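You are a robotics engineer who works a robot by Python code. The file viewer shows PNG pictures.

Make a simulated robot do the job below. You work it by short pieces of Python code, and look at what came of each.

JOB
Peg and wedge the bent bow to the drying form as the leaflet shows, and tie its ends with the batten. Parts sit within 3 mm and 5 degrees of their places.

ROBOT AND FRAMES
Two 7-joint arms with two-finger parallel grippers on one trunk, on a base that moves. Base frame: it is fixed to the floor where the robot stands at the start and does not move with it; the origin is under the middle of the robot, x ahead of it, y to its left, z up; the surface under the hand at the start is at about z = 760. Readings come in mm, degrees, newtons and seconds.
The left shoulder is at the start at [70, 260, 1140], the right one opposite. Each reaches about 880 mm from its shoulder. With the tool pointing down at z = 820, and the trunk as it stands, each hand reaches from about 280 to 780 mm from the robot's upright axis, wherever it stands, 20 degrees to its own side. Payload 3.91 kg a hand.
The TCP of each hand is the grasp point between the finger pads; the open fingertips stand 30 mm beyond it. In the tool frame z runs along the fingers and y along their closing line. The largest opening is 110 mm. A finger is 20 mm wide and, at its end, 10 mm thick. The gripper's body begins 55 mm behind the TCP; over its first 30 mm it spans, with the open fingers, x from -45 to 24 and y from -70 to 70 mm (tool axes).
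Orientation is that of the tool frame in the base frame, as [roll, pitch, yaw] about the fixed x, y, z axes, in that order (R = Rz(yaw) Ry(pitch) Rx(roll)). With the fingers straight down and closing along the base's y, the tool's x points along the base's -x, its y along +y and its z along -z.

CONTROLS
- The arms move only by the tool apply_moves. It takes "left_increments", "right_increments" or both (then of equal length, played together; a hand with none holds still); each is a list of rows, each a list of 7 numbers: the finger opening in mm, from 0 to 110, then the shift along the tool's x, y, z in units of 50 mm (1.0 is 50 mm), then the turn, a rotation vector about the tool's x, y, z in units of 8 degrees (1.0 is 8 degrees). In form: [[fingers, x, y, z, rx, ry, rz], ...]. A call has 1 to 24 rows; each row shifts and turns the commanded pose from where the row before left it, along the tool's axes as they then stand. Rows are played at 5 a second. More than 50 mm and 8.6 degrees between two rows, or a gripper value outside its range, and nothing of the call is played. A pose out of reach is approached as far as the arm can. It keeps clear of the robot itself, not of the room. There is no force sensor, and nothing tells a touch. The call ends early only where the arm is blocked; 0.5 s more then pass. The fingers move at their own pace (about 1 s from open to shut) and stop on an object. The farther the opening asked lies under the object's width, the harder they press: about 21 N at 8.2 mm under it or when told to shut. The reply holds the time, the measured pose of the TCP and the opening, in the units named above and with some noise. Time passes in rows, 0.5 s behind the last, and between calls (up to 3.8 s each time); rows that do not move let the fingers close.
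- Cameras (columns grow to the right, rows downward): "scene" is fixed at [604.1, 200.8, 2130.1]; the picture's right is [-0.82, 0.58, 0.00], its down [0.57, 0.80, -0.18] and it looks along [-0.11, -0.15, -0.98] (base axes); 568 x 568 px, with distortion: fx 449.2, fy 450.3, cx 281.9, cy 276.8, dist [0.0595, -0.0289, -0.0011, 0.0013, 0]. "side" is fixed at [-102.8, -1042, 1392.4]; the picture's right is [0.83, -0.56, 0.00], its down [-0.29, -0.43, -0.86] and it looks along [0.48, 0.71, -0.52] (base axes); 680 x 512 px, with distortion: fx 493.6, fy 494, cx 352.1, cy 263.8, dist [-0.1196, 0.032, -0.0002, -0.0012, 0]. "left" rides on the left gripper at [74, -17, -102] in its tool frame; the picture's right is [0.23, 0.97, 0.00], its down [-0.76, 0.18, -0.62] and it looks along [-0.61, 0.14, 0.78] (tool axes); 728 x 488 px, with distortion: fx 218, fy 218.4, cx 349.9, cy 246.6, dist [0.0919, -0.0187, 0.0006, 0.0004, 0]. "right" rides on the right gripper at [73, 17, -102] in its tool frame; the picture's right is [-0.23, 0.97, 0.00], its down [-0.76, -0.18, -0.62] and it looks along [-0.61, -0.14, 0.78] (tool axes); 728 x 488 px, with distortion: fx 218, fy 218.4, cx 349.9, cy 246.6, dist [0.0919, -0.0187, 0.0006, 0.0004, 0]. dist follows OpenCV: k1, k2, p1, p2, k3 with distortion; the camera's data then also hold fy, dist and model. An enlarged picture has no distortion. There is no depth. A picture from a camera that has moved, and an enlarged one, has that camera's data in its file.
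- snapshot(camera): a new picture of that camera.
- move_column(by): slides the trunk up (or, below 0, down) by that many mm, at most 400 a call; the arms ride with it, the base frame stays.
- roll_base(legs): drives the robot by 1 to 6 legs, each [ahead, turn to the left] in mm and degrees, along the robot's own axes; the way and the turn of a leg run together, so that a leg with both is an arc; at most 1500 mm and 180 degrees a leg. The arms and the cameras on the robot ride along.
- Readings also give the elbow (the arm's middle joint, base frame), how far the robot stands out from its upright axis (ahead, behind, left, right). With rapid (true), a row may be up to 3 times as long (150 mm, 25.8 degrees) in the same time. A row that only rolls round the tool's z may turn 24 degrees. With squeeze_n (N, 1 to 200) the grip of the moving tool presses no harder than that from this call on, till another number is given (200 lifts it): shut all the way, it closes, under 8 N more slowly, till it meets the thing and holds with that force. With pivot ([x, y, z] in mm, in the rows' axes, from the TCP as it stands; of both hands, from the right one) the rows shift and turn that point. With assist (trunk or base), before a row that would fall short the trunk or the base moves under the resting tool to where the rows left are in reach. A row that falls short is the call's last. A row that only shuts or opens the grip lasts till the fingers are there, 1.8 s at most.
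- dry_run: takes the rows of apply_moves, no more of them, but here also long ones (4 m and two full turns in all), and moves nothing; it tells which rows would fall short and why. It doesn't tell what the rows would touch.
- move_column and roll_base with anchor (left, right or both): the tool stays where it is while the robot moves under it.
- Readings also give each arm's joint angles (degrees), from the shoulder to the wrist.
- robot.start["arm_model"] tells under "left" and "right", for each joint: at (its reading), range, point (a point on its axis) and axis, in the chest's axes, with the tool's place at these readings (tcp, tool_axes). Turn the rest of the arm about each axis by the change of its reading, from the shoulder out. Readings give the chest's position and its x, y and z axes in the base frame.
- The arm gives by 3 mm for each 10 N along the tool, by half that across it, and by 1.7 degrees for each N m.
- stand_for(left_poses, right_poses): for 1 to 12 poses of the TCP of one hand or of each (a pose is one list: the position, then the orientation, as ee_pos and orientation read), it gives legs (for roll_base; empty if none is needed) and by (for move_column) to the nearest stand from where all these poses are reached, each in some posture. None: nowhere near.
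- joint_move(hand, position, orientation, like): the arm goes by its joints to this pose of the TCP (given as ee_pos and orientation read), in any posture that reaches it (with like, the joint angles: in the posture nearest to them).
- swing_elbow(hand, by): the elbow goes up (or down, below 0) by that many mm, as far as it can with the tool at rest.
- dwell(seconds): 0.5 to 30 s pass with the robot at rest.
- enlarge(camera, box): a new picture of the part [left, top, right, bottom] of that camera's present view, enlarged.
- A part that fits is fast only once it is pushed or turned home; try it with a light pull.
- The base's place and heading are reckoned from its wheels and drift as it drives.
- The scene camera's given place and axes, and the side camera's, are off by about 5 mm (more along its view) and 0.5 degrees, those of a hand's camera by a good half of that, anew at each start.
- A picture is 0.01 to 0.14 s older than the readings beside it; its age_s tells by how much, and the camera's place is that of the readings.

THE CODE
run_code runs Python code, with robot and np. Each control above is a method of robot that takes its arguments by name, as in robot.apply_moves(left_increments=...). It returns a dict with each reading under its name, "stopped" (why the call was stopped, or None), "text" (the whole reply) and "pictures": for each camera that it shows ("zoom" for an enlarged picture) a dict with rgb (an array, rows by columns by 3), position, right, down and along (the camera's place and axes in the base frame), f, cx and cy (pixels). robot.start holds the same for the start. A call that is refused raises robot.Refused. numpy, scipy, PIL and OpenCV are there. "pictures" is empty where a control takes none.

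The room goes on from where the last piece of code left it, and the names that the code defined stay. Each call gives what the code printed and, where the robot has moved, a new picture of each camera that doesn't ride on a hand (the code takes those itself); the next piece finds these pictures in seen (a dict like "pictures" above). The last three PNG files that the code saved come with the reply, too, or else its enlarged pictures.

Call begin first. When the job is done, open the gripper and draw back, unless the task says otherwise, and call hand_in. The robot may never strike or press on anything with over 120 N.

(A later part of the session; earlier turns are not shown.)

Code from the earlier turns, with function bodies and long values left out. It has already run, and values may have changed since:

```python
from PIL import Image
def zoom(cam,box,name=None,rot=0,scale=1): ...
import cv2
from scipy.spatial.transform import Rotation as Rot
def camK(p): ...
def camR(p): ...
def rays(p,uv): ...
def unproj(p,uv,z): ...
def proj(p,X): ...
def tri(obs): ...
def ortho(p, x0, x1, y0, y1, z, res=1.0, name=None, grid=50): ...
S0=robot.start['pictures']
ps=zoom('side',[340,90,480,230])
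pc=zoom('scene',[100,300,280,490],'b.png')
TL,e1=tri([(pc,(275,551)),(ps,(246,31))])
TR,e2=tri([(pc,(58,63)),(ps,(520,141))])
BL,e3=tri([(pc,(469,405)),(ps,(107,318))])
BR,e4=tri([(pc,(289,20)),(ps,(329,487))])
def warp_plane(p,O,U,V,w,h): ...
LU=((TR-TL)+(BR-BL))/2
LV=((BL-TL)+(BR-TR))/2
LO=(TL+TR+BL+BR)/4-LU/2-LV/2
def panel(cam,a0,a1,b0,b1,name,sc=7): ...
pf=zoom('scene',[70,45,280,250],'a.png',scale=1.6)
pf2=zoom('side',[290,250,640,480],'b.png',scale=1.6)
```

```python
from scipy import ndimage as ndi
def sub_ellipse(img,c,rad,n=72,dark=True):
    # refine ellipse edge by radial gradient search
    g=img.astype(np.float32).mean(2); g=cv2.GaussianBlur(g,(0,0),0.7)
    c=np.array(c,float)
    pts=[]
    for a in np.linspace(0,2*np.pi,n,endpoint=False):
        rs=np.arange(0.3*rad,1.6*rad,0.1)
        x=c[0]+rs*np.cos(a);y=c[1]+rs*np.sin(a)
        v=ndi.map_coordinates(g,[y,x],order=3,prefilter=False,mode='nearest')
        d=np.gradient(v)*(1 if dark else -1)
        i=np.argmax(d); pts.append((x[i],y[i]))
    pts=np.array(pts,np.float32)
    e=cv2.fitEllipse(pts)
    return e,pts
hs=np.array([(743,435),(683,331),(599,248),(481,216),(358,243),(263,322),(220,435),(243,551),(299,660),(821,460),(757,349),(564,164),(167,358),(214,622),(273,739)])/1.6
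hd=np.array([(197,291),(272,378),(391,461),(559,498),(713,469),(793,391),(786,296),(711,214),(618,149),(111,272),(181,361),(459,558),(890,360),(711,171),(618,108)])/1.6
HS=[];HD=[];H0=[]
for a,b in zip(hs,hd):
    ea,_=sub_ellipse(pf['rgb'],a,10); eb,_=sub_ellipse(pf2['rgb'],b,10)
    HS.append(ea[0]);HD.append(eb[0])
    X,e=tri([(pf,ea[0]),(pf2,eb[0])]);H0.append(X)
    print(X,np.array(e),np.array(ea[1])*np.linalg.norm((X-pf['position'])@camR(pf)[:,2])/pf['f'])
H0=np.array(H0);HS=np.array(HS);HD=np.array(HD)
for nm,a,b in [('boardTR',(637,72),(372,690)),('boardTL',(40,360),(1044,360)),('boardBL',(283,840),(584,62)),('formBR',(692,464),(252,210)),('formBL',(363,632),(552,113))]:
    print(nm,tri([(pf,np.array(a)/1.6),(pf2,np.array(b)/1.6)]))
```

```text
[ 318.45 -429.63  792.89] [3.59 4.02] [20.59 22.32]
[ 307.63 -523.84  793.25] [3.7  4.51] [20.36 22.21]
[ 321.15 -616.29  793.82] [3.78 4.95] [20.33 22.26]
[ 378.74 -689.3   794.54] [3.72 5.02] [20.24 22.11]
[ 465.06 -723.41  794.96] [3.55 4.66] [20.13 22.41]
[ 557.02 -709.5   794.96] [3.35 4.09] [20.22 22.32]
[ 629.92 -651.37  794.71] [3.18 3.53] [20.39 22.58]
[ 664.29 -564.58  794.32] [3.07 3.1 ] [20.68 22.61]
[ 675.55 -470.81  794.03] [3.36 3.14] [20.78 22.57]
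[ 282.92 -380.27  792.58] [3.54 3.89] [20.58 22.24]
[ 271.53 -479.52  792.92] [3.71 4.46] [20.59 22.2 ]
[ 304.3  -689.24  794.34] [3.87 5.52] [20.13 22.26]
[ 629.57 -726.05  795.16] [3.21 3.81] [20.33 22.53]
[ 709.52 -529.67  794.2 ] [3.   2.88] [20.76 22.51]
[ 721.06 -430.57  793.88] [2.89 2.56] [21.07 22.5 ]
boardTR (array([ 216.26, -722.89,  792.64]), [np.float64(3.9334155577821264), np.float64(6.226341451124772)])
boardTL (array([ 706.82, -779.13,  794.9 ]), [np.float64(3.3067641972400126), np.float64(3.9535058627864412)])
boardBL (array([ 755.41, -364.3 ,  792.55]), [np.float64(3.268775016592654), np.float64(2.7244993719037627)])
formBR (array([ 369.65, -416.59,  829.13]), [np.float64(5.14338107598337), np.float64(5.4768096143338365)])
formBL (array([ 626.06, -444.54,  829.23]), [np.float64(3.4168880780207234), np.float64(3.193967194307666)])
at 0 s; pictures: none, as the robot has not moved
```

```python
import time
AM=robot.start['arm_model']
def rodr(a,t):
    a=np.array(a,float);a/=np.linalg.norm(a);K=np.array([[0,-a[2],a[1]],[a[2],0,-a[0]],[-a[1],a[0],0]])
    return np.eye(3)+np.sin(t)*K+(1-np.cos(t))*K@K
def fk(h,q,full=False):
    m=AM[h];R=np.eye(3);t=np.zeros(3);ax=[];pt=[]
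    for i in range(7):
        a=np.array(m['axis'][i]);p=np.array(m['point'][i])
        ax.append(R@a);pt.append(R@p+t)
        Ri=rodr(a,np.radians(q[i]-m['at'][i]));ti=p-Ri@p
        t=R@ti+t;R=R@Ri
    P=R@np.array(m['tcp'])+t;Rt=R@np.array(m['tool_axes']).T
    if full: return P,Rt,np.array(ax),np.array(pt)
    return P,Rt
for h in AM:
    pt=np.array(AM[h]['point']);print(h,np.linalg.norm(np.diff(pt,axis=0),axis=1), np.linalg.norm(pt[3]-pt[1]),np.linalg.norm(pt[5]-pt[3]))
def RPY(o): return Rot.from_euler('xyz',o,degrees=True).as_matrix()
def toRPY(R): return Rot.from_matrix(R).as_euler('xyz',degrees=True)
def Rz(a): return Rot.from_euler('z',a,degrees=True).as_matrix()
def Rdown(yaw): # yaw = direction (deg) in which the tool's x (camera side) points
    return RPY([180,0,yaw])
print(Rdown(180))
def ik(h,P,R,q0,iters=80,margin=3):
    lo,hi=np.array(AM[h]['range']).T;lo=lo+margin;hi=hi-margin
    q=np.clip(np.array(q0,float),lo,hi)
    for it in range(iters):
        p,r,ax,pt=fk(h,q,True)
        e=np.r_[P-p,Rot.from_matrix(R@r.T).as_rotvec()*200]
        if np.linalg.norm(e)<0.5: return q,True
        J=np.r_[np.cross(ax,p-pt).T,ax.T*200]*np.pi/180
        act=np.ones(7,bool)
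        for k in range(3):
            Ja=J*act
            dq=Ja.T@np.linalg.solve(Ja@Ja.T+0.05*np.eye(6),e)
            bad=((q<=lo+1e-6)&(dq<0))|((q>=hi-1e-6)&(dq>0))
            if not bad.any():break
            act&=~bad
        s=np.abs(dq).max()
        if s>15:dq*=15/s
        q=np.clip(q+dq,lo,hi)
    return q,False
r=robot.dry_run(right_increments=[[110,-1,-5,3,0,0,0]])
print(r['text'])
r=robot.dwell(seconds=0.5);print(r['text'])
```

```text
left [ 72.3  113.49 266.77 234.13  77.5   55.  ] 379.7176450996187 254.55893227305933
right [ 72.4  113.48 266.75 234.07  77.59  55.  ] 379.6903738574366 267.35568069521173
[[-1.  0.  0.]
 [ 0.  1.  0.]
 [ 0.  0. -1.]]
right hand would fall short: row 1 (row 1: joint 1, 3, 7 at its end (1 is at the shoulder); short by 187.0 mm and 0.0 degrees; another posture of the arm reaches the last pose; with assist the robot looks for a place from which the rows are in reach)
time: 0.5
left_ee_pos: [519.9, 359.6, 1050.0]
left_orientation: [-179.9, 0.1, 180.0]
left_gripper_width: 110.1
left_joint angles: [128.9, 41.0, -120.3, 97.5, -83.6, 27.7, 140.3]
left_elbow: [315.7, 488.5, 1319.2]
right_ee_pos: [371.8, -102.8, 1206.1]
right_orientation: [180.0, -0.1, 180.0]
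right_gripper_width: 109.9
right_joint angles: [149.1, 17.0, -101.4, 111.7, -72.8, 54.5, -172.4]
right_elbow: [266.3, -342.9, 1452.0]
trunk travel left (down, up): [-650.0, 290.0]
robot x, y, heading: [3.4, -0.7, 0.2]
stands out: [575.0, 284.0, 571.0, 403.0]
chest position: [0.5, -0.3, 1140.0]
chest axes: [[1.0, 0.0, -0.0002], [0.0, 1.0, -0.0001], [0.0002, 0.0001, 1.0]]
at 1 s; pictures: scene, side
```

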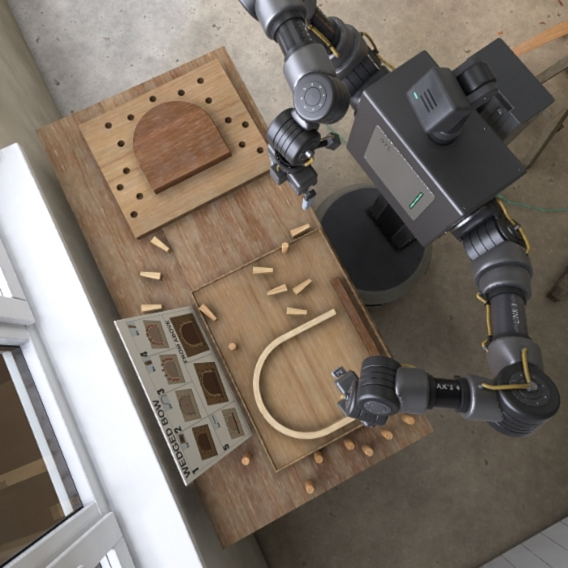

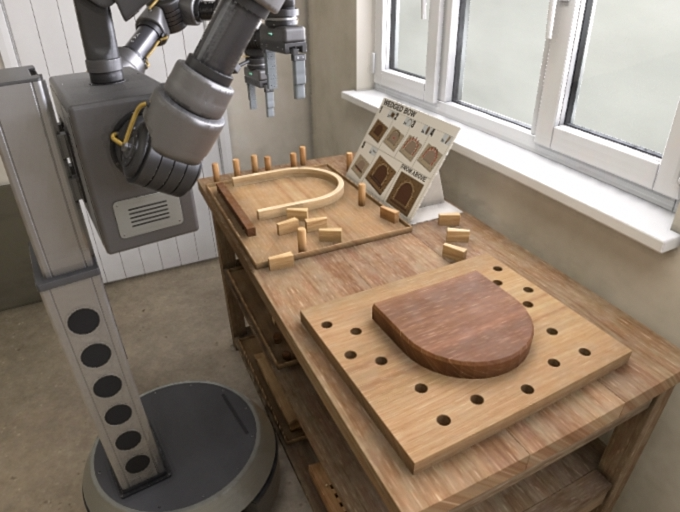

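```python
rng=np.random.default_rng(0)
def ik_all(h,P,R,n=30,margin=3):
    lo,hi=np.array(AM[h]['range']).T;out=[]
    for i in range(n):
        q,ok=ik(h,P,R,rng.uniform(lo,hi),60,margin)
        if ok: out.append(q)
    return out
t0=time.time()
for P in [(500,-450,-290),(500,-260,-290),(350,-350,-290),(550,100,-290)]:
  for yaw in [180,0]:
    s=ik_all('right',np.array(P,float),Rdown(yaw),14)
    print(P,yaw,len(s))
    for q in s[:6]:
        print('   ',q.round(0),fk('right',q,True)[3][3].round(0))
print(time.time()-t0)
```

```text
(500, -450, -290) 180 4
    [-54. 144.  10. 102. -30.  18. 145.] [ 339. -479.  156.]
    [-55. 143.  11. 102. -31.  18. 144.] [ 337. -482.  153.]
    [-59. 135.  26. 100. -47.  15. 139.] [ 321. -519.  120.]
    [118.   5. 144. 102.  31.  18. 168.] [ 413. -310.  154.]
(500, -450, -290) 0 6
    [105.  -6. 119.  99.  60.  11.  -2.] [ 440. -247.   83.]
    [ 98.  -9. 108.  97.  72.   6.   2.] [ 446. -231.   45.]
    [  96.   58. -104.   96.  -80.    2.  -52.] [ 298. -563.   15.]
    [ 117.   49. -144.  100.  -55.   12.  -44.] [ 313. -535.   98.]
    [115.   1. 138. 101.  39.  16.  -9.] [ 422. -290.  139.]
    [-54. 144.  10. 102. -30.  18. -35.] [ 339. -479.  156.]
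(500, -260, -290) 180 2
    [  95.   37. -102.  107.  -80.    1.  160.] [ 390. -463.   19.]
    [ 100.   35. -112.  108.  -72.    3.  161.] [ 392. -456.   47.]
(500, -260, -290) 0 3
    [ 104.   34. -118.  108.  -67.    5.  -18.] [ 392. -450.   64.]
    [  94.   37. -101.  107.  -81.    0.  -21.] [ 390. -464.   14.]
    [ 117.   25. -144.  110.  -43.   10.  -12.] [ 395. -401.  137.]
(350, -350, -290) 180 5
    [-51. 144.  14. 138. -33.  -9. 165.] [ 330. -477.  173.]
    [118. -10. 140. 138.  39.  -9. 159.] [ 412. -216.  159.]
    [-63. 128.  43. 139. -61.  -7. 168.] [ 301. -547.   92.]
    [ 120.   50. -144.  139.  -56.   -8.  167.] [ 305. -537.  110.]
    [-63. 128.  43. 139. -61.  -7. 168.] [ 301. -547.   92.]
(350, -350, -290) 0 9
    [105. -20. 119. 139.  64.  -7. -24.] [ 426. -156.   83.]
    [105. -20. 119. 139.  64.  -7. -24.] [ 426. -156.   83.]
    [ 121.   50. -144.  139.  -56.   -8.  -13.] [ 305. -537.  110.]
    [  99.   59. -109.  140.  -79.   -6.  -11.] [ 288. -570.   23.]
    [-51. 144.  14. 138. -33.  -9. -15.] [ 329. -477.  173.]
    [  98.   59. -108.  140.  -80.   -6.  -11.] [ 288. -570.   21.]
(550, 100, -290) 180 0
(550, 100, -290) 0 0
2.860304594039917
at 1 s; pictures: none, as the robot has not moved
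```

```python
AMr={h:[list(x) for x in AM[h]['range']] for h in AM}
def free7(h,on):
    AM[h]['range'][6]=[-1000,1000] if on else list(AMr[h][6])
t0=time.time()
for h,sg in (('right',-1),('left',1)):
  free7(h,True)
  for z in ([-200,-300,-400] if h=='right' else [-300]):
    print(h,'z',z,' cols y=',list(range(-200,901,100)),'(own side +)')
    for x in range(750,100,-100):
        row=''
        for y in range(-200,901,100):
            q,ok=ik(h,np.array([x,sg*y,z],float),Rdown(180),[105,42,-120,100,-65,8,160],50,2)
            row+='%6d'%q[6] if ok else '     .'
        print('%4d'%x,row)
  free7(h,False)
print(time.time()-t0)
```

```text
right z -200  cols y= [-200, -100, 0, 100, 200, 300, 400, 500, 600, 700, 800, 900] (own side +)
 750      .     .     .     .     .     .     .     .     .     .     .     .
 650      .     .   148   145   140   131   117   101     .     .     .     .
 550      .     .   170   168   161   149   134   116    96     .     .     .
 450      .   190   192   189   180   166   147   126   104    80     .     .
 350      .   211   215   213     .     .   159     .     .     .     .     .
 250      .     .   239     .     .     .     .     .     .     .     .     .
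 150      .     .     .     .     .     .     .     .     .     .     .     .
right z -300  cols y= [-200, -100, 0, 100, 200, 300, 400, 500, 600, 700, 800, 900] (own side +)
 750      .     .     .     .     .     .     .     .     .     .     .     .
 650      .     .   150   147   142   133   121   107     .     .     .     .
 550      .     .   170   167   160   149   135   118   101     .     .     .
 450      .   188   190   187   178   163   145   125   106    86     .     .
 350      .   208   212   209   199   179   155   130   106    83    64     .
 250      .     .   236     .     .     .     .   131   105    82    56     .
 150      .     .     .     .     .     .     .     .    97    76    54    41
right z -400  cols y= [-200, -100, 0, 100, 200, 300, 400, 500, 600, 700, 800, 900] (own side +)
 750      .     .     .     .     .     .     .     .     .     .     .     .
 650      .     .     .   144   139   131   121   111     .     .     .     .
 550      .     .   166   163   156   145   132   118   104     .     .     .
 450      .   183   184   180   171   157   140   123   107    92     .     .
 350      .   201   204   200   188   169   146   124   105    89    79     .
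 250      .     .   226   227     .     .   149   121    99    80    69     .
 150      .     .     .     .     .     .     .   111    88    69    52    84
left z -300  cols y= [-200, -100, 0, 100, 200, 300, 400, 500, 600, 700, 800, 900] (own side +)
 750      .     .     .     .     .     .     .     .     .     .     .     .
 650      .     .   150   147   142   133   121   107     .     .     .     .
 550      .     .   170   167   160   149   134   118   101     .     .     .
 450      .   188   190   187   178   163   145   125   106    86     .     .
 350      .   209   212   209   199   179   155   130   106    83    64     .
 250      .     .   236     .     .     .     .   131   105    82    56     .
 150      .     .     .     .     .     .     .     .    97    75    53    41
5.005768299102783
at 1 s; pictures: none, as the robot has not moved
```

```python
ST={'r':robot.dwell(seconds=0.5)}
GRIP={'left':110.,'right':110.}
def upd(r):
    ST['r']=r
    if r.get('stopped'): print('STOPPED:',r['stopped'])
    return r
def pose(h,r=None):
    r=r or ST['r']; return np.array(r[h+'_ee_pos'],float),RPY(r[h+'_orientation'])
def yaw_of(R): return np.degrees(np.arctan2(R[1,0],R[0,0]))
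def status(hs=('left','right')):
    r=ST['r']
    for h in hs:
        print(h,r[h+'_ee_pos'],r[h+'_orientation'],'w',r[h+'_gripper_width'],'q',r[h+'_joint angles'])
    print('base',r['robot x, y, heading'],'chest',r['chest position'],'t',r['time'])
def rows_from(P0,R0,poses,g):
    rows=[];P,R=P0,R0
    for i,(Pn,Rn) in enumerate(poses):
        d=R.T@(Pn-P)/50; w=np.degrees(Rot.from_matrix(R.T@Rn).as_rotvec())/8
        rows.append([float(g[i] if hasattr(g,'__len__') else g)]+[float(x) for x in d]+[float(x) for x in w]);P,R=Pn,Rn
    return rows
def sprof(n):
    if n<=3: return np.arange(1,n+1)/n
    v=np.ones(n); v[0]=v[-1]=0.4
    if n>=6: v[1]=v[-2]=0.75
    return np.cumsum(v)/v.sum()
def nsteps(dist,ang,v,w):
    m=max(dist/v,ang/w); n=max(1,int(np.ceil(m-1e-9)))
    while np.diff(np.r_[0,sprof(n)]).max()*m>1.0001: n+=1
    return n
def line(P0,R0,P1,R1,v=40,w=8,dyaw=None,n=None):
    # dyaw: explicit turn about the base z (lets it go the long way round)
    if dyaw is None:
        dyaw=0.
    Rm=Rz(dyaw)@R0; rv=Rot.from_matrix(Rm.T@R1).as_rotvec()
    ang=abs(dyaw)+np.degrees(np.linalg.norm(rv))
    n=n or nsteps(np.linalg.norm(P1-P0),ang,v,w)
    return [(P0+(P1-P0)*s,Rz(dyaw*s)@R0@Rot.from_rotvec(rv*s).as_matrix()) for s in sprof(n)]
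def wrap(a): return (a+180)%360-180
def play(rowsd,**kw):
    n=len(next(iter(rowsd.values())));k=int(np.ceil(n/24));idx=np.linspace(0,n,k+1).round().astype(int)
    for a,b in zip(idx[:-1],idx[1:]):
        r=upd(robot.apply_moves(**{h+'_increments':rw[a:b] for h,rw in rowsd.items()},**kw))
        if r.get('stopped'): break
    return r
def dry(rowsd):
    return robot.dry_run(**{h+'_increments':rw for h,rw in rowsd.items()})
P0,R0=pose('right')
ps_=line(P0,R0,P0+np.array([60,-100,-50]),Rdown(0),dyaw=-180)
rows=rows_from(P0,R0,ps_,110);print(len(rows))
d=dry({'right':rows[:24]});print(d['text'],d.keys())
```

```text
25
every row is in reach dict_keys(['stopped', 'text', 'every row is in reach', 'pictures'])
at 1 s; pictures: scene, side
```

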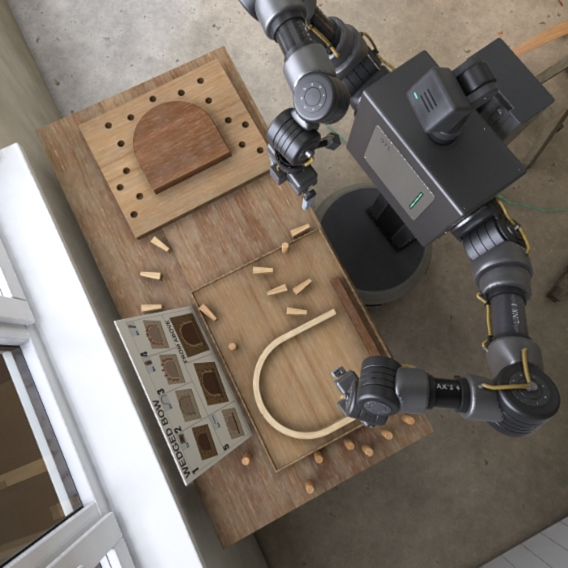

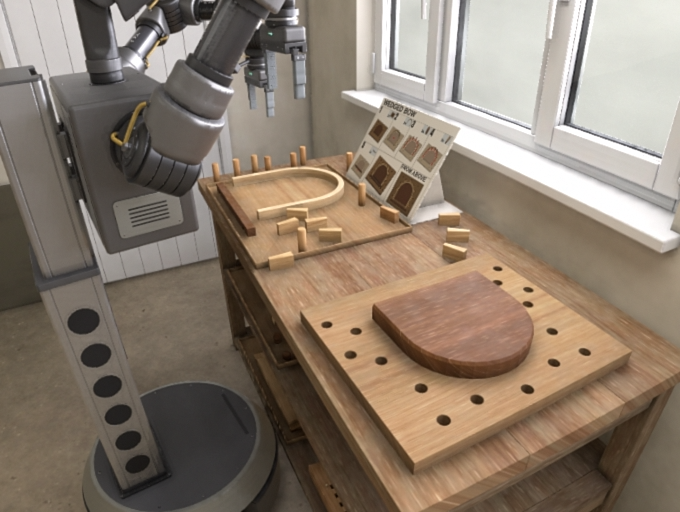

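```python
r=play({'right':rows});status()
P0,R0=pose('right')
T=np.array([500,-480,1000.])
rows=rows_from(P0,R0,line(P0,R0,T,Rdown(0)),110)
print(dry({'right':rows})['text'])
r=play({'right':rows});status(['right'])
for i in range(4):
    upd(robot.dwell(seconds=0.5));status(['right'])
r=upd(robot.snapshot(camera='right'));print(r.keys())
Image.fromarray(r['pictures']['right']['rgb']).save('a.png')
```

```text
left [519.9, 359.9, 1049.9] [-179.9, 0.1, 180.0] w 110.1 q [128.8, 41.0, -120.3, 97.5, -83.6, 27.7, 140.2]
right [432.7, -203.6, 1156.4] [-180.0, 0.0, -0.4] w 109.9 q [146.9, 26.4, -116.7, 112.9, -72.1, 46.4, -7.8]
base [3.4, -0.7, 0.2] chest [0.4, -0.2, 1140.5] t 6.9
every row is in reach
right [501.9, -478.6, 999.6] [-179.9, 0.0, 0.1] w 109.9 q [136.0, 49.6, -143.4, 95.7, -72.1, 26.3, -53.4]
base [3.4, -0.7, 0.2] chest [0.4, -0.7, 1141.4] t 9.3
right [501.8, -478.8, 999.9] [-179.9, -0.1, 0.1] w 109.9 q [136.0, 49.7, -143.4, 95.8, -72.1, 26.2, -53.4]
base [3.4, -0.7, 0.2] chest [0.4, -0.7, 1141.4] t 9.8
right [501.8, -478.7, 1000.0] [-179.9, -0.1, 0.1] w 109.9 q [136.1, 49.7, -143.4, 95.8, -72.1, 26.2, -53.4]
base [3.4, -0.7, 0.2] chest [0.4, -0.7, 1141.4] t 10.3
right [501.9, -478.7, 1000.0] [-179.9, -0.1, 0.1] w 109.9 q [136.1, 49.7, -143.4, 95.8, -72.1, 26.2, -53.4]
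base [3.4, -0.7, 0.2] chest [0.4, -0.7, 1141.4] t 10.8
right [501.9, -478.7, 1000.0] [-179.9, -0.1, 0.1] w 109.9 q [136.1, 49.7, -143.4, 95.8, -72.1, 26.2, -53.4]
base [3.4, -0.7, 0.2] chest [0.4, -0.7, 1141.4] t 11.3
dict_keys(['stopped', 'text', 'taken', 'pictures'])
at 11 s; pictures: scene, side, a.png
```

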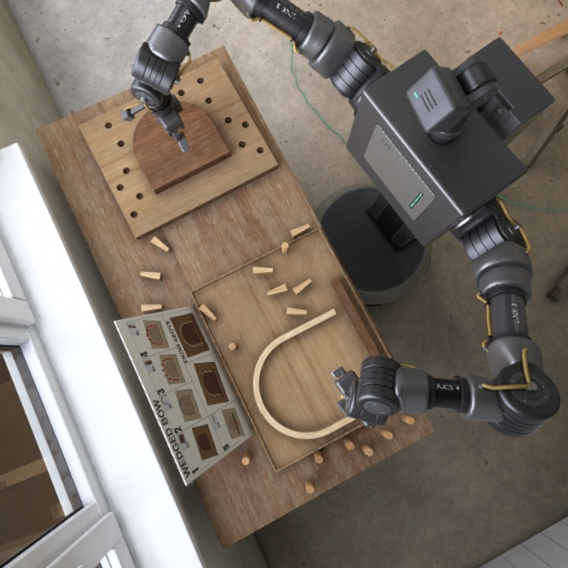

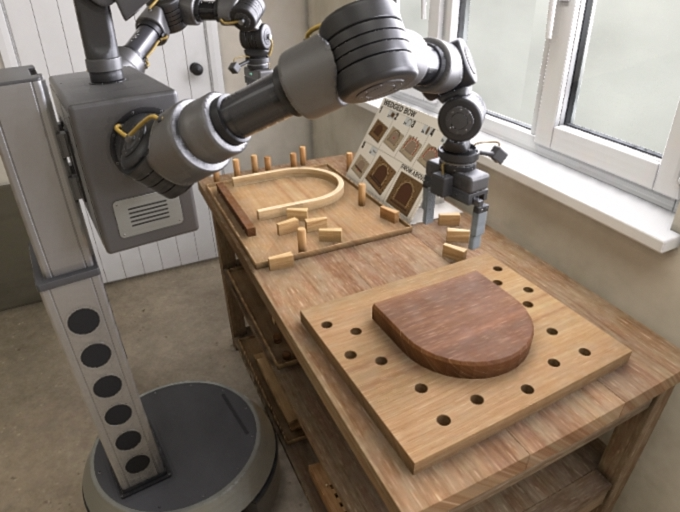

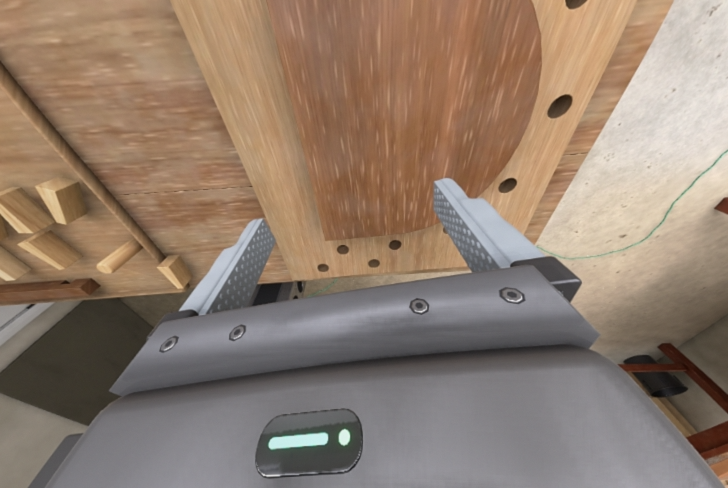

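```python
def upd(r):
    if 'left_ee_pos' in r: ST['r']=r
    if r.get('stopped'): print('STOPPED:',r['stopped'])
    return r
upd(robot.dwell(seconds=0.5))
for i in range(3):
    r=play({'right':[[110,0,0,0,0,0,0]]});status(['right'])
for i in range(3):
    P0,R0=pose('right')
    r=play({'right':rows_from(P0,R0,[(T,Rdown(0))]*2,110)});status(['right'])
for T2,y in [((560,-480,950),0),((560,-560,950),-40),((480,-560,920),40)]:
    T2=np.array(T2,float)
    P0,R0=pose('right')
    r=play({'right':rows_from(P0,R0,line(P0,R0,T2,Rdown(y)),110)});print(T2,y);status(['right'])
    upd(robot.dwell(seconds=0.5));status(['right'])
```

```text
right [501.8, -478.7, 1000.0] [-179.9, -0.1, 0.1] w 109.9 q [136.1, 49.7, -143.4, 95.8, -72.1, 26.2, -53.4]
base [3.4, -0.7, 0.2] chest [0.4, -0.7, 1141.4] t 12.1
right [501.8, -478.7, 1000.0] [-179.9, -0.1, 0.1] w 109.9 q [136.1, 49.7, -143.4, 95.8, -72.1, 26.2, -53.4]
base [3.4, -0.7, 0.2] chest [0.4, -0.7, 1141.4] t 12.4
right [501.9, -478.7, 1000.0] [-179.9, -0.1, 0.1] w 109.9 q [136.1, 49.7, -143.4, 95.8, -72.1, 26.2, -53.4]
base [3.4, -0.7, 0.2] chest [0.4, -0.7, 1141.4] t 12.7
right [499.1, -481.4, 1001.1] [-179.9, -0.1, 0.1] w 109.9 q [136.2, 50.0, -143.4, 96.1, -72.2, 26.0, -53.4]
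base [3.4, -0.7, 0.2] chest [0.4, -0.6, 1141.4] t 13.4
right [500.5, -478.5, 999.6] [-180.0, -0.1, 0.1] w 109.9 q [136.1, 49.8, -143.3, 96.0, -72.1, 26.0, -53.3]
base [3.4, -0.7, 0.2] chest [0.5, -0.6, 1141.4] t 13.9
right [499.0, -478.9, 1000.6] [-179.9, -0.1, 0.1] w 109.9 q [136.1, 49.9, -143.4, 96.0, -72.2, 26.0, -53.4]
base [3.4, -0.7, 0.2] chest [0.4, -0.6, 1141.4] t 14.4
[ 560. -480.  950.] 0
right [561.0, -482.8, 949.0] [179.6, 0.5, 0.1] w 109.9 q [121.5, 44.0, -138.2, 79.6, -69.9, 26.2, -59.5]
base [3.4, -0.7, 0.2] chest [0.3, 0.1, 1137.8] t 15.3
right [560.9, -482.7, 949.3] [179.8, 0.3, 0.2] w 109.9 q [121.7, 44.1, -138.1, 79.9, -69.8, 25.9, -59.3]
base [3.4, -0.7, 0.2] chest [0.3, 0.1, 1137.8] t 15.8
[ 560. -560.  950.] -40
right [560.1, -559.1, 949.7] [180.0, 0.3, -40.2] w 109.9 q [117.8, 47.1, -136.3, 64.3, -75.5, 27.6, -36.8]
base [3.4, -0.7, 0.2] chest [0.2, 0.0, 1137.8] t 17.6
right [560.3, -559.2, 949.2] [180.0, 0.3, -40.1] w 109.9 q [117.8, 47.2, -136.3, 64.3, -75.4, 27.5, -36.8]
base [3.4, -0.7, 0.2] chest [0.2, 0.0, 1137.8] t 18.1
[ 480. -560.  920.] 40
right [478.5, -560.8, 919.4] [179.5, -0.2, 39.9] w 109.9 q [126.0, 61.4, -138.7, 89.5, -73.7, 16.0, -106.6]
base [3.4, -0.7, 0.2] chest [0.2, -0.2, 1138.8] t 20.7
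right [478.6, -560.7, 919.4] [179.4, 0.0, 39.7] w 109.9 q [125.9, 61.4, -138.7, 89.4, -73.7, 16.1, -106.5]
base [3.4, -0.7, 0.2] chest [0.2, -0.1, 1138.8] t 21.2
at 21 s; pictures: scene, side
```

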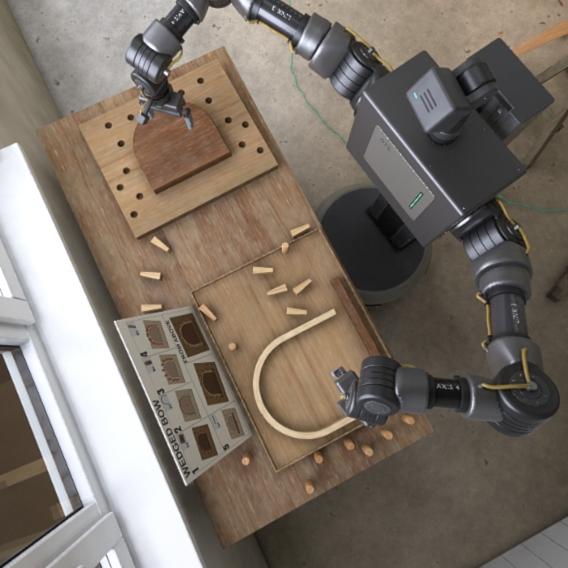

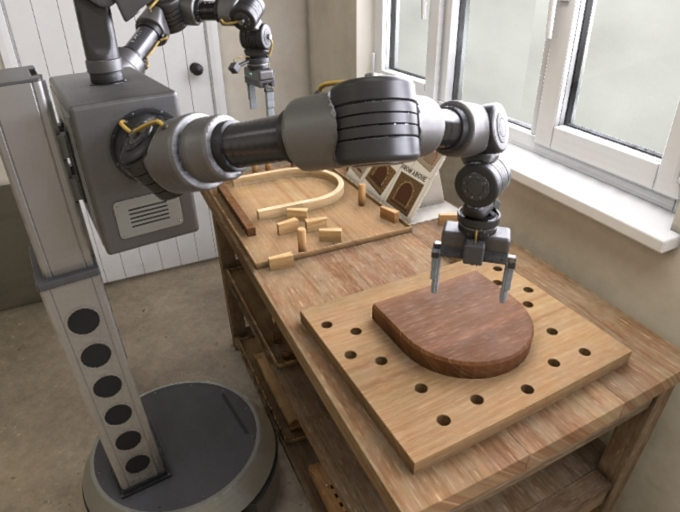

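```python
def err(h,T,RT):
    P,R=pose(h); return T-P, np.degrees(Rot.from_matrix(RT@R.T).as_rotvec())
def nudge(h,d,wv=(0,0,0),n=2,hold=1,g=None):
    P0,R0=pose(h); g=GRIP[h] if g is None else g
    R1=Rot.from_rotvec(np.radians(wv)).as_matrix()@R0
    ps_=line(P0,R0,P0+np.array(d,float),R1,n=n); ps_+=[ps_[-1]]*hold
    return play({h:rows_from(P0,R0,ps_,g)})
T=np.array([480,-560,920.]);RT=Rdown(40)
for i in range(6):
    e,w=err('right',T,RT); print(e,w,ST['r']['time'])
    nudge('right',e*0.6,w*0.6,n=3,hold=2)
print(err('right',T,RT))
for k in range(10):
    P0,_=pose('right');nudge('right',[0.5,0,0],n=1,hold=1);print(pose('right')[0]-P0)
for k in range(6):
    P0,_=pose('right');nudge('right',[0,0,-2],n=1,hold=1);print(pose('right')[0]-P0)
```

```text
[1.4 0.7 0.6] [0.46 0.38 0.3 ] 21.2
[1.  0.9 0.9] [ 0.21 -0.09 -0.3 ] 22.3
[-0.6 -1.6 -0.7] [ 0.21 -0.09 -0.3 ] 23.4
[-1.  -0.5  0.6] [-0.41  0.18  0.4 ] 24.5
[-0.6 -0.4  0.1] [ 0.05 -0.22  0.3 ] 25.6
[-1.   0.1 -1. ] [ 0.06 -0.08 -0.1 ] 26.8
(array([-0.1,  0.7,  0.5]), array([ 0.06, -0.08, -0.1 ]))
[2.7 1.1 0.5]
[0. 0. 0.]
[0. 0. 0.]
[0.2 0.3 1.6]
[-0.1 -0.1  0. ]
[ 0.4 -0.9 -1.8]
[-0.1  0.  -0.1]
[0. 0. 0.]
[2.  0.9 0.7]
[-0.2  0.   0. ]
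[ 0.  -0.4 -1.9]
[ 1.2  0.3 -3.1]
[-1.9  0.8 -0.5]
[ 1.5 -1.7 -3.7]
[-1.9  0.5 -1.5]
[ 0.5  1.2 -1.7]
at 37 s; pictures: scene, side
```

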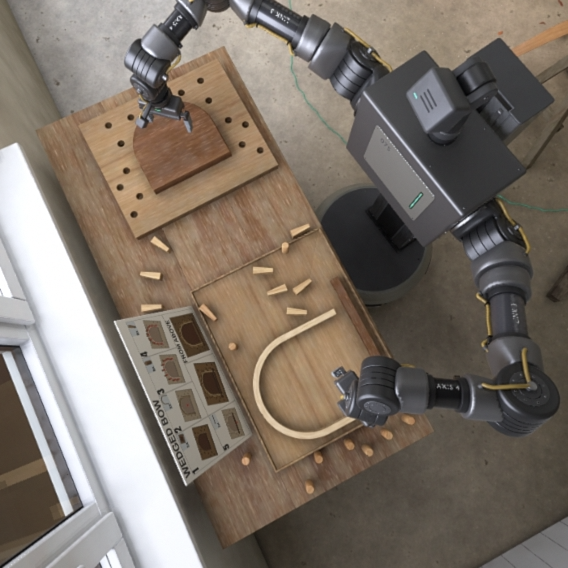

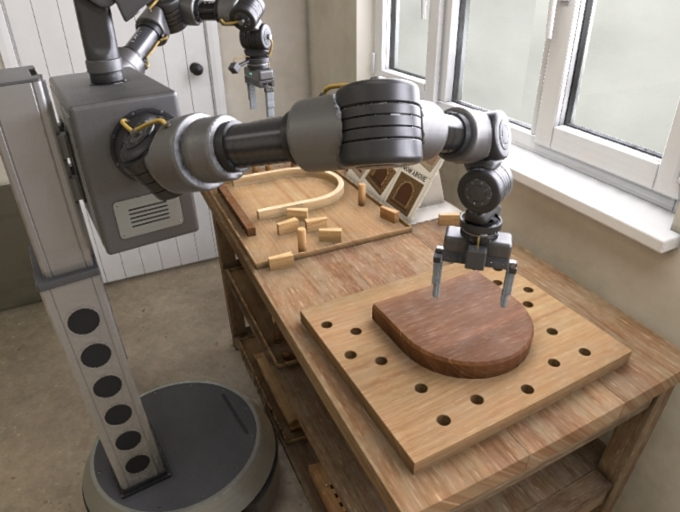

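```python
CMD={h:list(pose(h)) for h in ('left','right')}
def resync(hs=('left','right')):
    for h in hs: CMD[h]=list(pose(h))
def learn(h,a=0.2):
    P,R=pose(h);Pc,Rc=CMD[h]
    CMD[h]=[Pc+a*(P-Pc),Rot.from_rotvec(a*Rot.from_matrix(R@Rc.T).as_rotvec()).as_matrix()@Rc]
class Halt(Exception): pass
def run(paths,g=None,hold=1,free=True,check=True,**kw):
    # paths: {hand:[(P,R),...]}
    n=max(len(p) for p in paths.values())+hold
    rowsd={}
    for h,p in paths.items():
        p=list(p)+[p[-1]]*(n-len(p))
        if g is not None: GRIP[h]=float(g[h] if isinstance(g,dict) else g)
        rowsd[h]=rows_from(CMD[h][0],CMD[h][1],p,GRIP[h])
    if check:
        if n<=24: rd=rowsd
        else:
            st=int(np.ceil(n/23));rd={}
            for h,p in paths.items():
                p=list(p)+[p[-1]]*(n-len(p)); rd[h]=rows_from(CMD[h][0],CMD[h][1],p[st-1::st]+[p[-1]],GRIP[h])
        d=dry(rd)
        if 'every row is in reach' not in d['text']: raise Halt(d['text'])
    r=play(rowsd,**kw)
    if r.get('stopped'):
        resync(paths.keys()); raise Halt(r['stopped'])
    for h,p in paths.items():
        CMD[h]=[np.array(p[-1][0],float),p[-1][1]]
        e=np.linalg.norm(pose(h)[0]-CMD[h][0])
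        if free:
            if e>6: print('WARN',h,'off by',pose(h)[0]-CMD[h][0])
            learn(h,0.25 if e<6 else 0.8)
    return r
def j7_turn(h,yaw,P=None):
    # turn about z to the given yaw that keeps joint 7 in range
    r=ST['r'];q=r[h+'_joint angles'];d=wrap(yaw-yaw_of(CMD[h][1]))
    return d
def go(h,P,yaw=None,R=None,v=40,w=8,g=None,dyaw=None,hold=1,free=True,check=True,**kw):
    P=np.array(P,float);P0,R0=CMD[h]
    if R is None: R=Rdown(yaw if yaw is not None else yaw_of(R0))
    if dyaw is None: dyaw=wrap(yaw_of(R)-yaw_of(R0))
    return run({h:line(P0,R0,P,R,v,w,dyaw)},g=g,hold=hold,free=free,check=check,**kw)
CAL={c:np.zeros(6) for c in ('left','right','scene','side')}
def cal_apply(p,d):
    q=dict(p);R=camR(p);q['position']=np.array(p['position'],float)+R@d[:3]
    R2=R@Rot.from_rotvec(d[3:],degrees=True).as_matrix()
    q['right'],q['down'],q['along']=R2.T;return q
def cz(cam,box):
    p=robot.enlarge(camera=cam,box=[int(round(b)) for b in box])['pictures']['zoom']
    q=cal_apply(p,CAL[cam]);q['raw']={k:v for k,v in p.items() if k!='rgb'};q['cam']=cam;return q
def snap(cam):
    p=robot.snapshot(camera=cam)['pictures'][cam]
    q=cal_apply(p,CAL[cam]);q['raw']={k:v for k,v in p.items() if k!='rgb'};q['cam']=cam;return q
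SIZE={'left':(728,488),'right':(728,488),'scene':(568,568),'side':(680,512)}
def zoom_at(cam,p,X,rad,maxz=6):
    X=np.array(X,float);W,H=SIZE[cam]
    c=proj(p,X)[0];d=((X-p['position'])@camR(p))[2]
    pts=proj(p,[X+np.array(o)*rad for o in [(1,0,0),(-1,0,0),(0,1,0),(0,-1,0),(.7,.7,0),(-.7,.7,0),(.7,-.7,0),(-.7,-.7,0)]])
    hw=np.abs(pts-c).max(0); s=max(hw[0]/(W/2),hw[1]/(H/2),1/maxz); s=min(s,1)
    w,hh=W*s,H*s
    l=np.clip(c[0]-w/2,0,W-w);t=np.clip(c[1]-hh/2,0,H-hh)
    return cz(cam,[l,t,l+w,t+hh])
def sample(p,P,img=None):
    sh=P.shape[:-1];c=(P.reshape(-1,3)-np.array(p['position']))@camR(p);K,d=camK(p)
    x=c[:,0]/c[:,2];y=c[:,1]/c[:,2];r2=x*x+y*y
    f=1+d[0]*r2+d[1]*r2*r2+d[4]*r2**3
    xd=x*f+2*d[2]*x*y+d[3]*(r2+2*x*x); yd=y*f+d[2]*(r2+2*y*y)+2*d[3]*x*y
    u=K[0,0]*xd+K[0,2]; v=K[1,1]*yd+K[1,2]
    if img is None: img=p['rgb'].astype(np.float32).mean(2)
    return ndi.map_coordinates(img,[v,u],order=1,mode='constant',cval=np.nan).reshape(sh)
def fit_circle(pts,r0=None):
    keep=np.ones(len(pts),bool)
    for it in range(6):
        A=np.c_[2*pts[keep],np.ones(keep.sum())];b=(pts[keep]**2).sum(1)
        s=np.linalg.lstsq(A,b,rcond=None)[0];c=s[:2];r=np.sqrt(s[2]+c@c)
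        res=np.linalg.norm(pts-c,axis=1)-r
        keep=np.abs(res)<max(2.5*1.48*np.median(np.abs(res)),0.15)
    return c,r,np.sqrt(np.mean(res[keep]**2)),keep.mean()
def find_hole(p,X,search=9,r0=11):
    X=np.array(X,float);g=cv2.GaussianBlur(p['rgb'].astype(np.float32).mean(2),(0,0),1.0)
    s=0.5;n=int((r0+search+5)/s);a=np.arange(-n,n+1)*s
    A,B=np.meshgrid(a,a,indexing='ij');P=X+np.stack([A,B,0*A],-1)
    im=sample(p,P,g); 
    if np.isnan(im).mean()>0.5: return None
    im=np.log(np.nan_to_num(im,nan=np.nanmedian(im))+5)
    m=int((r0+4)/s);b=np.arange(-m,m+1)*s;rr=np.hypot(*np.meshgrid(b,b))
    k=((rr>r0+0.7)&(rr<r0+3.5)).astype(np.float32);k/=k.sum();k2=((rr<r0-0.7)&(rr>r0-3.5)).astype(np.float32);k-=k2/k2.sum()
    sc=cv2.matchTemplate(im.astype(np.float32),k,cv2.TM_CCORR);i,j=np.unravel_index(sc.argmax(),sc.shape)
    c=X[:2]+np.array([a[i+m],a[j+m]])
    for it in range(2):
        th=np.linspace(0,2*np.pi,120,endpoint=False);rs=np.arange(r0-2.5,r0+2.5,0.04)
        P=np.stack([c[0]+np.outer(np.cos(th),rs),c[1]+np.outer(np.sin(th),rs),np.full((len(th),len(rs)),X[2])],-1)
        v=sample(p,P,g)
        if np.isnan(v).any(): return None
        d=ndi.gaussian_filter1d(v,4,axis=1,order=1,mode='nearest');ii=d.argmax(1)
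        pts=P[np.arange(len(th)),ii,:2]
        c,r,rms,fr=fit_circle(pts)
    return np.r_[c,X[2]],r,rms,fr,sc.max()
HOLE=H0.copy();HOLE[:,2]=790
OBS=[]
def visible(p,X,vmax=255):
    c=(X-p['position'])@camR(p)
    if c[2]<30 or (c[0]**2+c[1]**2)/c[2]**2>2.2: return False
    u,v=proj(p,X)[0]
    return 35<u<693 and 22<v<vmax
def obs_holes(h,search=9,verbose=True,which=None):
    p=snap(h);out=[]
    for i,X in enumerate(HOLE):
        if which is not None and i not in which: continue
        if not visible(p,X): continue
        z=zoom_at(h,p,X,28);f=find_hole(z,X,search)
        if f is None: continue
        ok=f[2]<0.2 and f[3]>0.8 and 10.3<f[1]<12 and f[4]>0.4
        if verbose: print(i,f[0]-X,'r %.2f rms %.2f fr %.2f sc %.2f'%f[1:],ok)
        if ok: out.append(dict(cam=h,i=i,raw=z['raw'],uv=proj(z,f[0])[0],r=f[1],X=f[0],z=z))
    return out
t0=time.time()
o=obs_holes('right',12);print(time.time()-t0)
```

```text
0 [5.84 6.08 0.  ] r 11.43 rms 0.13 fr 1.00 sc 0.61 True
4 [10.6  12.97  0.  ] r 11.50 rms 1.19 fr 1.00 sc 0.32 False
5 [12.89  2.75  0.  ] r 11.46 rms 0.11 fr 0.96 sc 1.04 True
9 [4.8  6.56 0.  ] r 11.40 rms 0.15 fr 1.00 sc 0.65 True
12 [14.83  2.18  0.  ] r 11.58 rms 0.14 fr 0.92 sc 0.79 True
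9.124367475509644
at 37 s; pictures: 078_zoom.png, 079_zoom.png, 080_zoom.png
```

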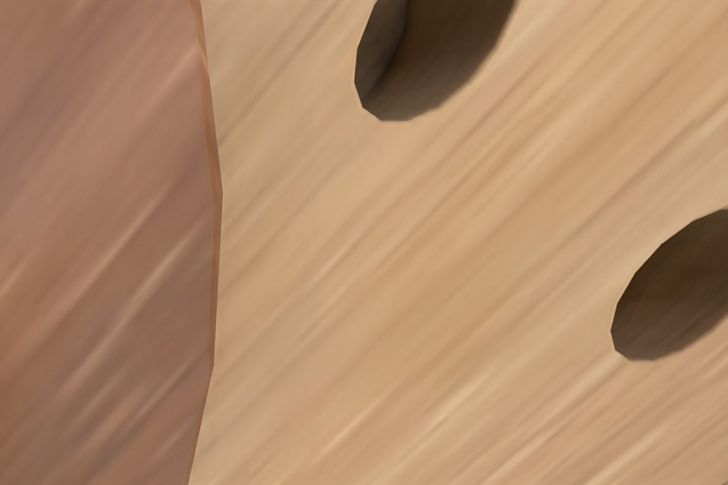

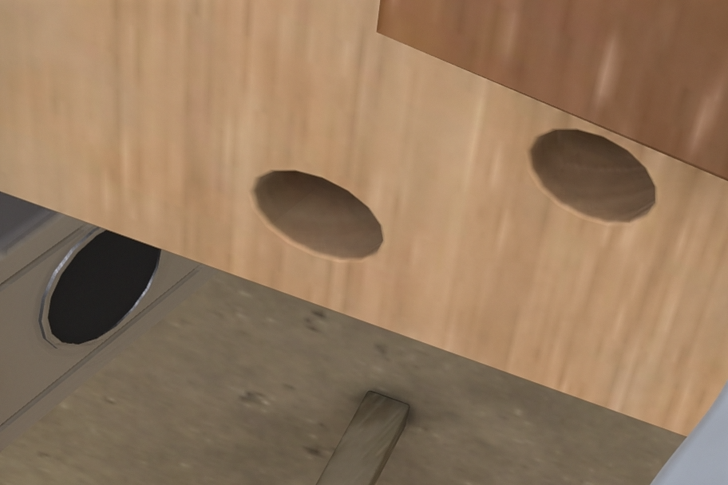

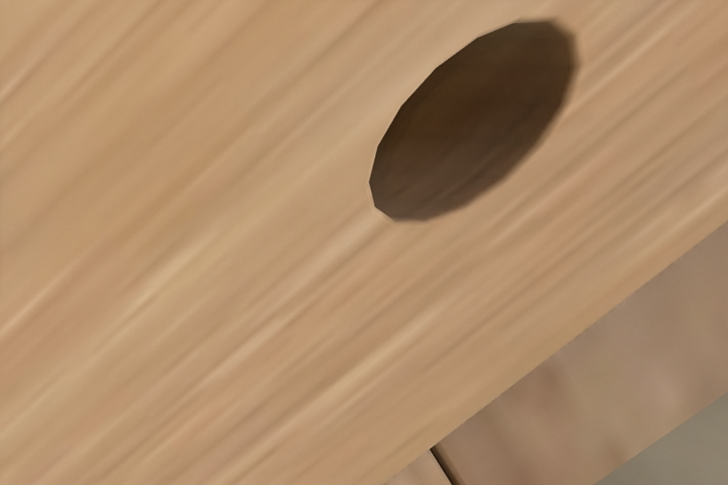

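```python
HOLE[:,0]+=10;HOLE[:,1]+=4
OBS=[];VIEW=[0]
def collect(h,search=12,verbose=False):
    upd(robot.dwell(seconds=0.5))
    o=obs_holes(h,search,verbose)
    for x in o: x['view']=VIEW[0]; x['q']=ST['r'][h+'_joint angles']; x.pop('z')
    VIEW[0]+=1;OBS.extend(o)
    print('view',VIEW[0]-1,[(x['i'],list((x['X']-HOLE[x['i']])[:2].round(1).tolist())) for x in o])
collect('right')
for P,y in [((400,-560,910),0),((430,-620,910),90),((400,-560,960),-90),((560,-520,910),-90),((600,-520,920),-150),((600,-500,990),0)]:
    try:
        go('right',P,y);collect('right')
    except Halt as e: print(P,y,e)
status()
```

```text
view 0 [(0, [-4.3, 2.2]), (5, [2.8, -1.2]), (9, [-5.3, 2.6]), (12, [4.8, -1.7])]
view 1 [(1, [-1.7, 1.0]), (2, [-0.8, -0.3]), (3, [0.8, -1.2])]
view 2 [(1, [-6.2, -0.8]), (2, [-5.0, -2.5]), (3, [-2.9, -3.5]), (4, [-0.7, -3.4]), (6, [2.1, -1.5]), (12, [2.4, -2.7])]
view 3 [(0, [1.2, -1.9]), (1, [1.4, -2.6]), (2, [2.0, -3.3]), (6, [8.0, -2.7]), (7, [7.8, -1.4]), (8, [6.6, -0.1]), (9, [0.6, -2.0]), (13, [8.2, -0.8])]
view 4 [(0, [-3.8, -0.8]), (1, [-4.0, -2.4]), (7, [5.8, -1.6]), (9, [-4.7, -0.4]), (10, [-4.9, -1.8]), (13, [6.7, -0.6])]
view 5 [(5, [3.0, -6.8]), (6, [4.0, -5.0]), (7, [3.8, -3.2]), (8, [2.6, -1.5]), (12, [4.8, -6.7]), (13, [4.1, -2.4])]
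view 6 [(4, [1.0, -3.2]), (5, [2.5, -2.8]), (6, [3.5, -1.7]), (7, [3.5, -0.1]), (8, [2.7, 2.1]), (12, [4.1, -3.2])]
left [520.0, 359.5, 1049.9] [-179.9, 0.1, 180.0] w 110.1 q [128.9, 41.0, -120.3, 97.4, -83.6, 27.7, 140.2]
right [598.7, -500.0, 988.3] [-180.0, 0.0, -0.1] w 109.9 q [121.8, 36.0, -145.4, 63.6, -69.3, 37.9, -67.9]
base [3.4, -0.7, 0.2] chest [0.4, -0.3, 1139.1] t 60.1
at 60 s; pictures: scene, side, 152_zoom.png, 153_zoom.png, 154_zoom.png
```

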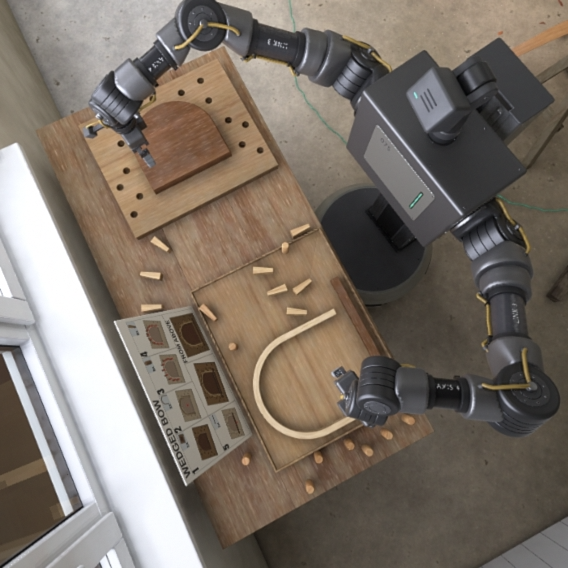

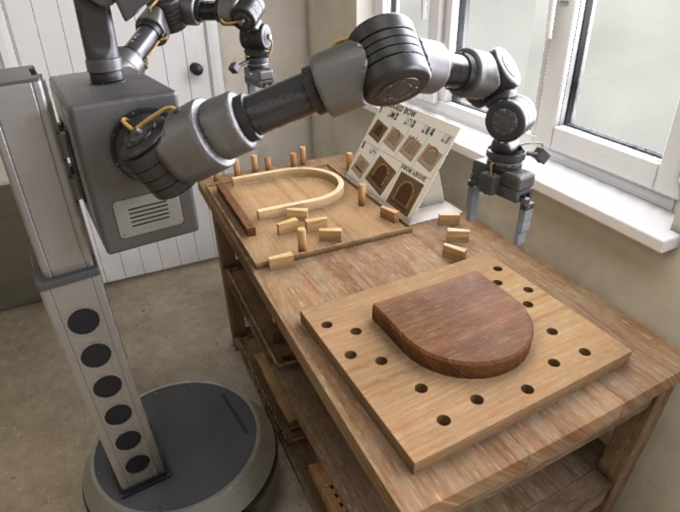

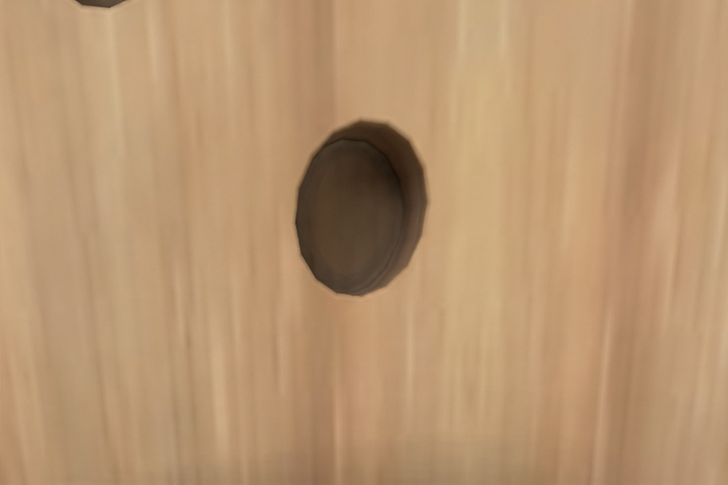

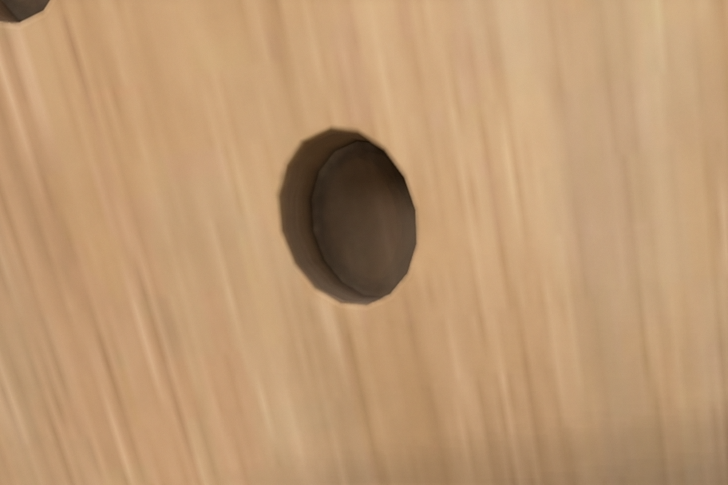

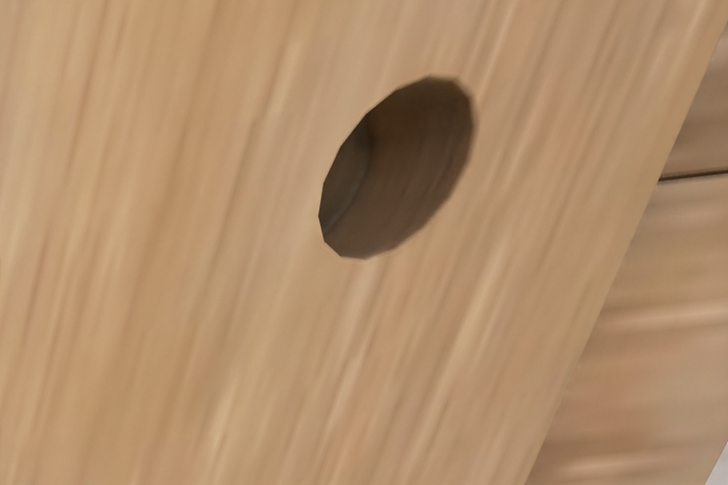

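```python
def tilt(yaw,ax,ay): return Rdown(yaw)@Rot.from_rotvec([ax,ay,0],degrees=True).as_matrix()
for P,y,ax,ay in [((540,-520,950),0,0,25),((540,-520,950),0,0,-25),((500,-540,950),-30,25,10),((480,-560,950),-30,-25,10),((480,-520,960),-110,0,28)]:
    try:
        go('right',P,R=tilt(y,ax,ay));collect('right')
    except Halt as e: print(P,y,e)
from scipy.optimize import least_squares
def ba(obs,cams=('right',),verbose=True):
    def unpack(x):
        c={k:x[6*i:6*i+6] for i,k in enumerate(cams)};n=6*len(cams)
        Hh=np.c_[x[n+1:].reshape(-1,2),np.full(15,x[n])];return c,Hh
    def res(x):
        c,Hh=unpack(x);out=[]
        for o in obs:
            p=cal_apply(o['raw'],c.get(o['cam'],CAL[o['cam']]));v=rays(p,[o['uv']])[0];v/=np.linalg.norm(v)
            d=Hh[o['i']]-p['position'];e=d-v*(d@v);out+=list(e)
        for k in cams: out+=list(c[k][:3]/4*0.2)+list(c[k][3:]/0.4*0.2)
        return np.array(out)
    x0=np.r_[np.concatenate([CAL[k] for k in cams]),HOLE[0,2],HOLE[:,:2].ravel()]
    s=least_squares(res,x0,loss='soft_l1',f_scale=0.5);c,Hh=unpack(s.x)
    e=res(s.x)[:3*len(obs)].reshape(-1,3)
    if verbose:
        print(c,'z',Hh[0,2],'rms',np.sqrt((e**2).sum(1).mean()))
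        for v in sorted(set(o['view'] for o in obs)):
            m=[k for k,o in enumerate(obs) if o['view']==v];print(v,len(m),e[m].mean(0),e[m].std(0))
    return c,Hh
for cam,pp_,UV in (('scene',pf,HS),('side',pf2,HD)):
    for i in range(15):
        X=unproj(pp_,[UV[i]],790)[0];f=find_hole(pp_,X,3)
        OBS.append(dict(cam=cam,i=i,raw={k:v for k,v in pp_.items() if k!='rgb'},uv=proj(pp_,f[0])[0],view=100 if cam=='scene' else 101,r=f[1]))
c,Hh=ba(OBS,('right','scene','side'));print(Hh)
```

```text
view 7 [(4, [1.5, -1.2]), (5, [2.7, -0.9]), (6, [3.6, -0.2]), (7, [3.7, 1.2]), (8, [3.0, 2.8]), (12, [4.1, -1.3]), (13, [4.3, 1.9]), (14, [4.0, 3.4])]
(540, -520, 950) 0 right hand would fall short: row 7, 8 (row 7: joint 3, 5 at its end (1 is at the shoulder); short by 1.0 mm and 6.0 degrees; another posture of the arm reaches the last pose; with assist the robot looks for a place from which the rows are in reach)
view 8 [(3, [0.2, -3.6]), (8, [6.2, 2.6]), (14, [7.6, 3.5])]
view 9 [(2, [1.9, -1.2]), (3, [3.2, -1.7]), (4, [4.7, -1.8])]
view 10 [(1, [-2.1, -3.6]), (2, [-1.2, -5.2]), (3, [0.8, -6.4]), (4, [3.3, -6.7]), (5, [5.2, -5.7]), (6, [6.2, -4.1]), (9, [-3.3, -1.7]), (10, [-3.1, -3.1]), (12, [7.1, -5.8])]
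{'right': array([ 2.99, -2.27,  1.85, -0.41, -0.08, -0.01]), 'scene': array([-5.65, -0.08, -3.11, -0.24, -0.07, -0.4 ]), 'side': array([ 3.1 , -3.13,  3.73, -0.06, -0.06, -0.  ])} z 791.8723073217366 rms 0.5637890795087473
0 4 [-0.6  -0.5   0.24] [0.11 0.09 0.04]
1 3 [-0.02 -0.27  0.1 ] [0.09 0.18 0.08]
2 6 [ 0.53  0.41 -0.  ] [0.27 0.07 0.35]
3 8 [-0.51 -0.07 -0.02] [0.35 0.18 0.28]
4 6 [ 0.28  0.03 -0.18] [0.2  0.1  0.21]
5 6 [-0.24 -0.5  -0.03] [0.18 0.13 0.13]
6 6 [-0.03  0.7  -0.28] [0.06 0.14 0.2 ]
7 8 [ 0.2  -0.25  0.33] [0.26 0.38 0.15]
8 3 [-0.42  0.31 -0.04] [0.22 0.3  0.18]
9 3 [-0.75 -0.01  0.41] [0.05 0.08 0.11]
10 9 [ 0.44  0.07 -0.15] [0.27 0.11 0.14]
100 15 [-0.  0.  0.] [0.13 0.08 0.06]
101 15 [-0.  0. -0.] [0.09 0.09 0.09]
[[ 327.4  -428.07  791.87]
 [ 316.78 -522.28  791.87]
 [ 331.24 -614.46  791.87]
 [ 389.69 -687.33  791.87]
 [ 476.71 -721.12  791.87]
 [ 569.07 -706.53  791.87]
 [ 641.64 -648.26  791.87]
 [ 675.51 -561.27  791.87]
 [ 686.   -467.31  791.87]
 [ 291.25 -379.06  791.87]
 [ 280.15 -478.23  791.87]
 [ 314.84 -687.46  791.87]
 [ 642.   -722.99  791.87]
 [ 720.68 -526.01  791.87]
 [ 731.46 -427.2   791.87]]
at 72 s; pictures: scene, side, 195_zoom.png, 196_zoom.png, 197_zoom.png
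```

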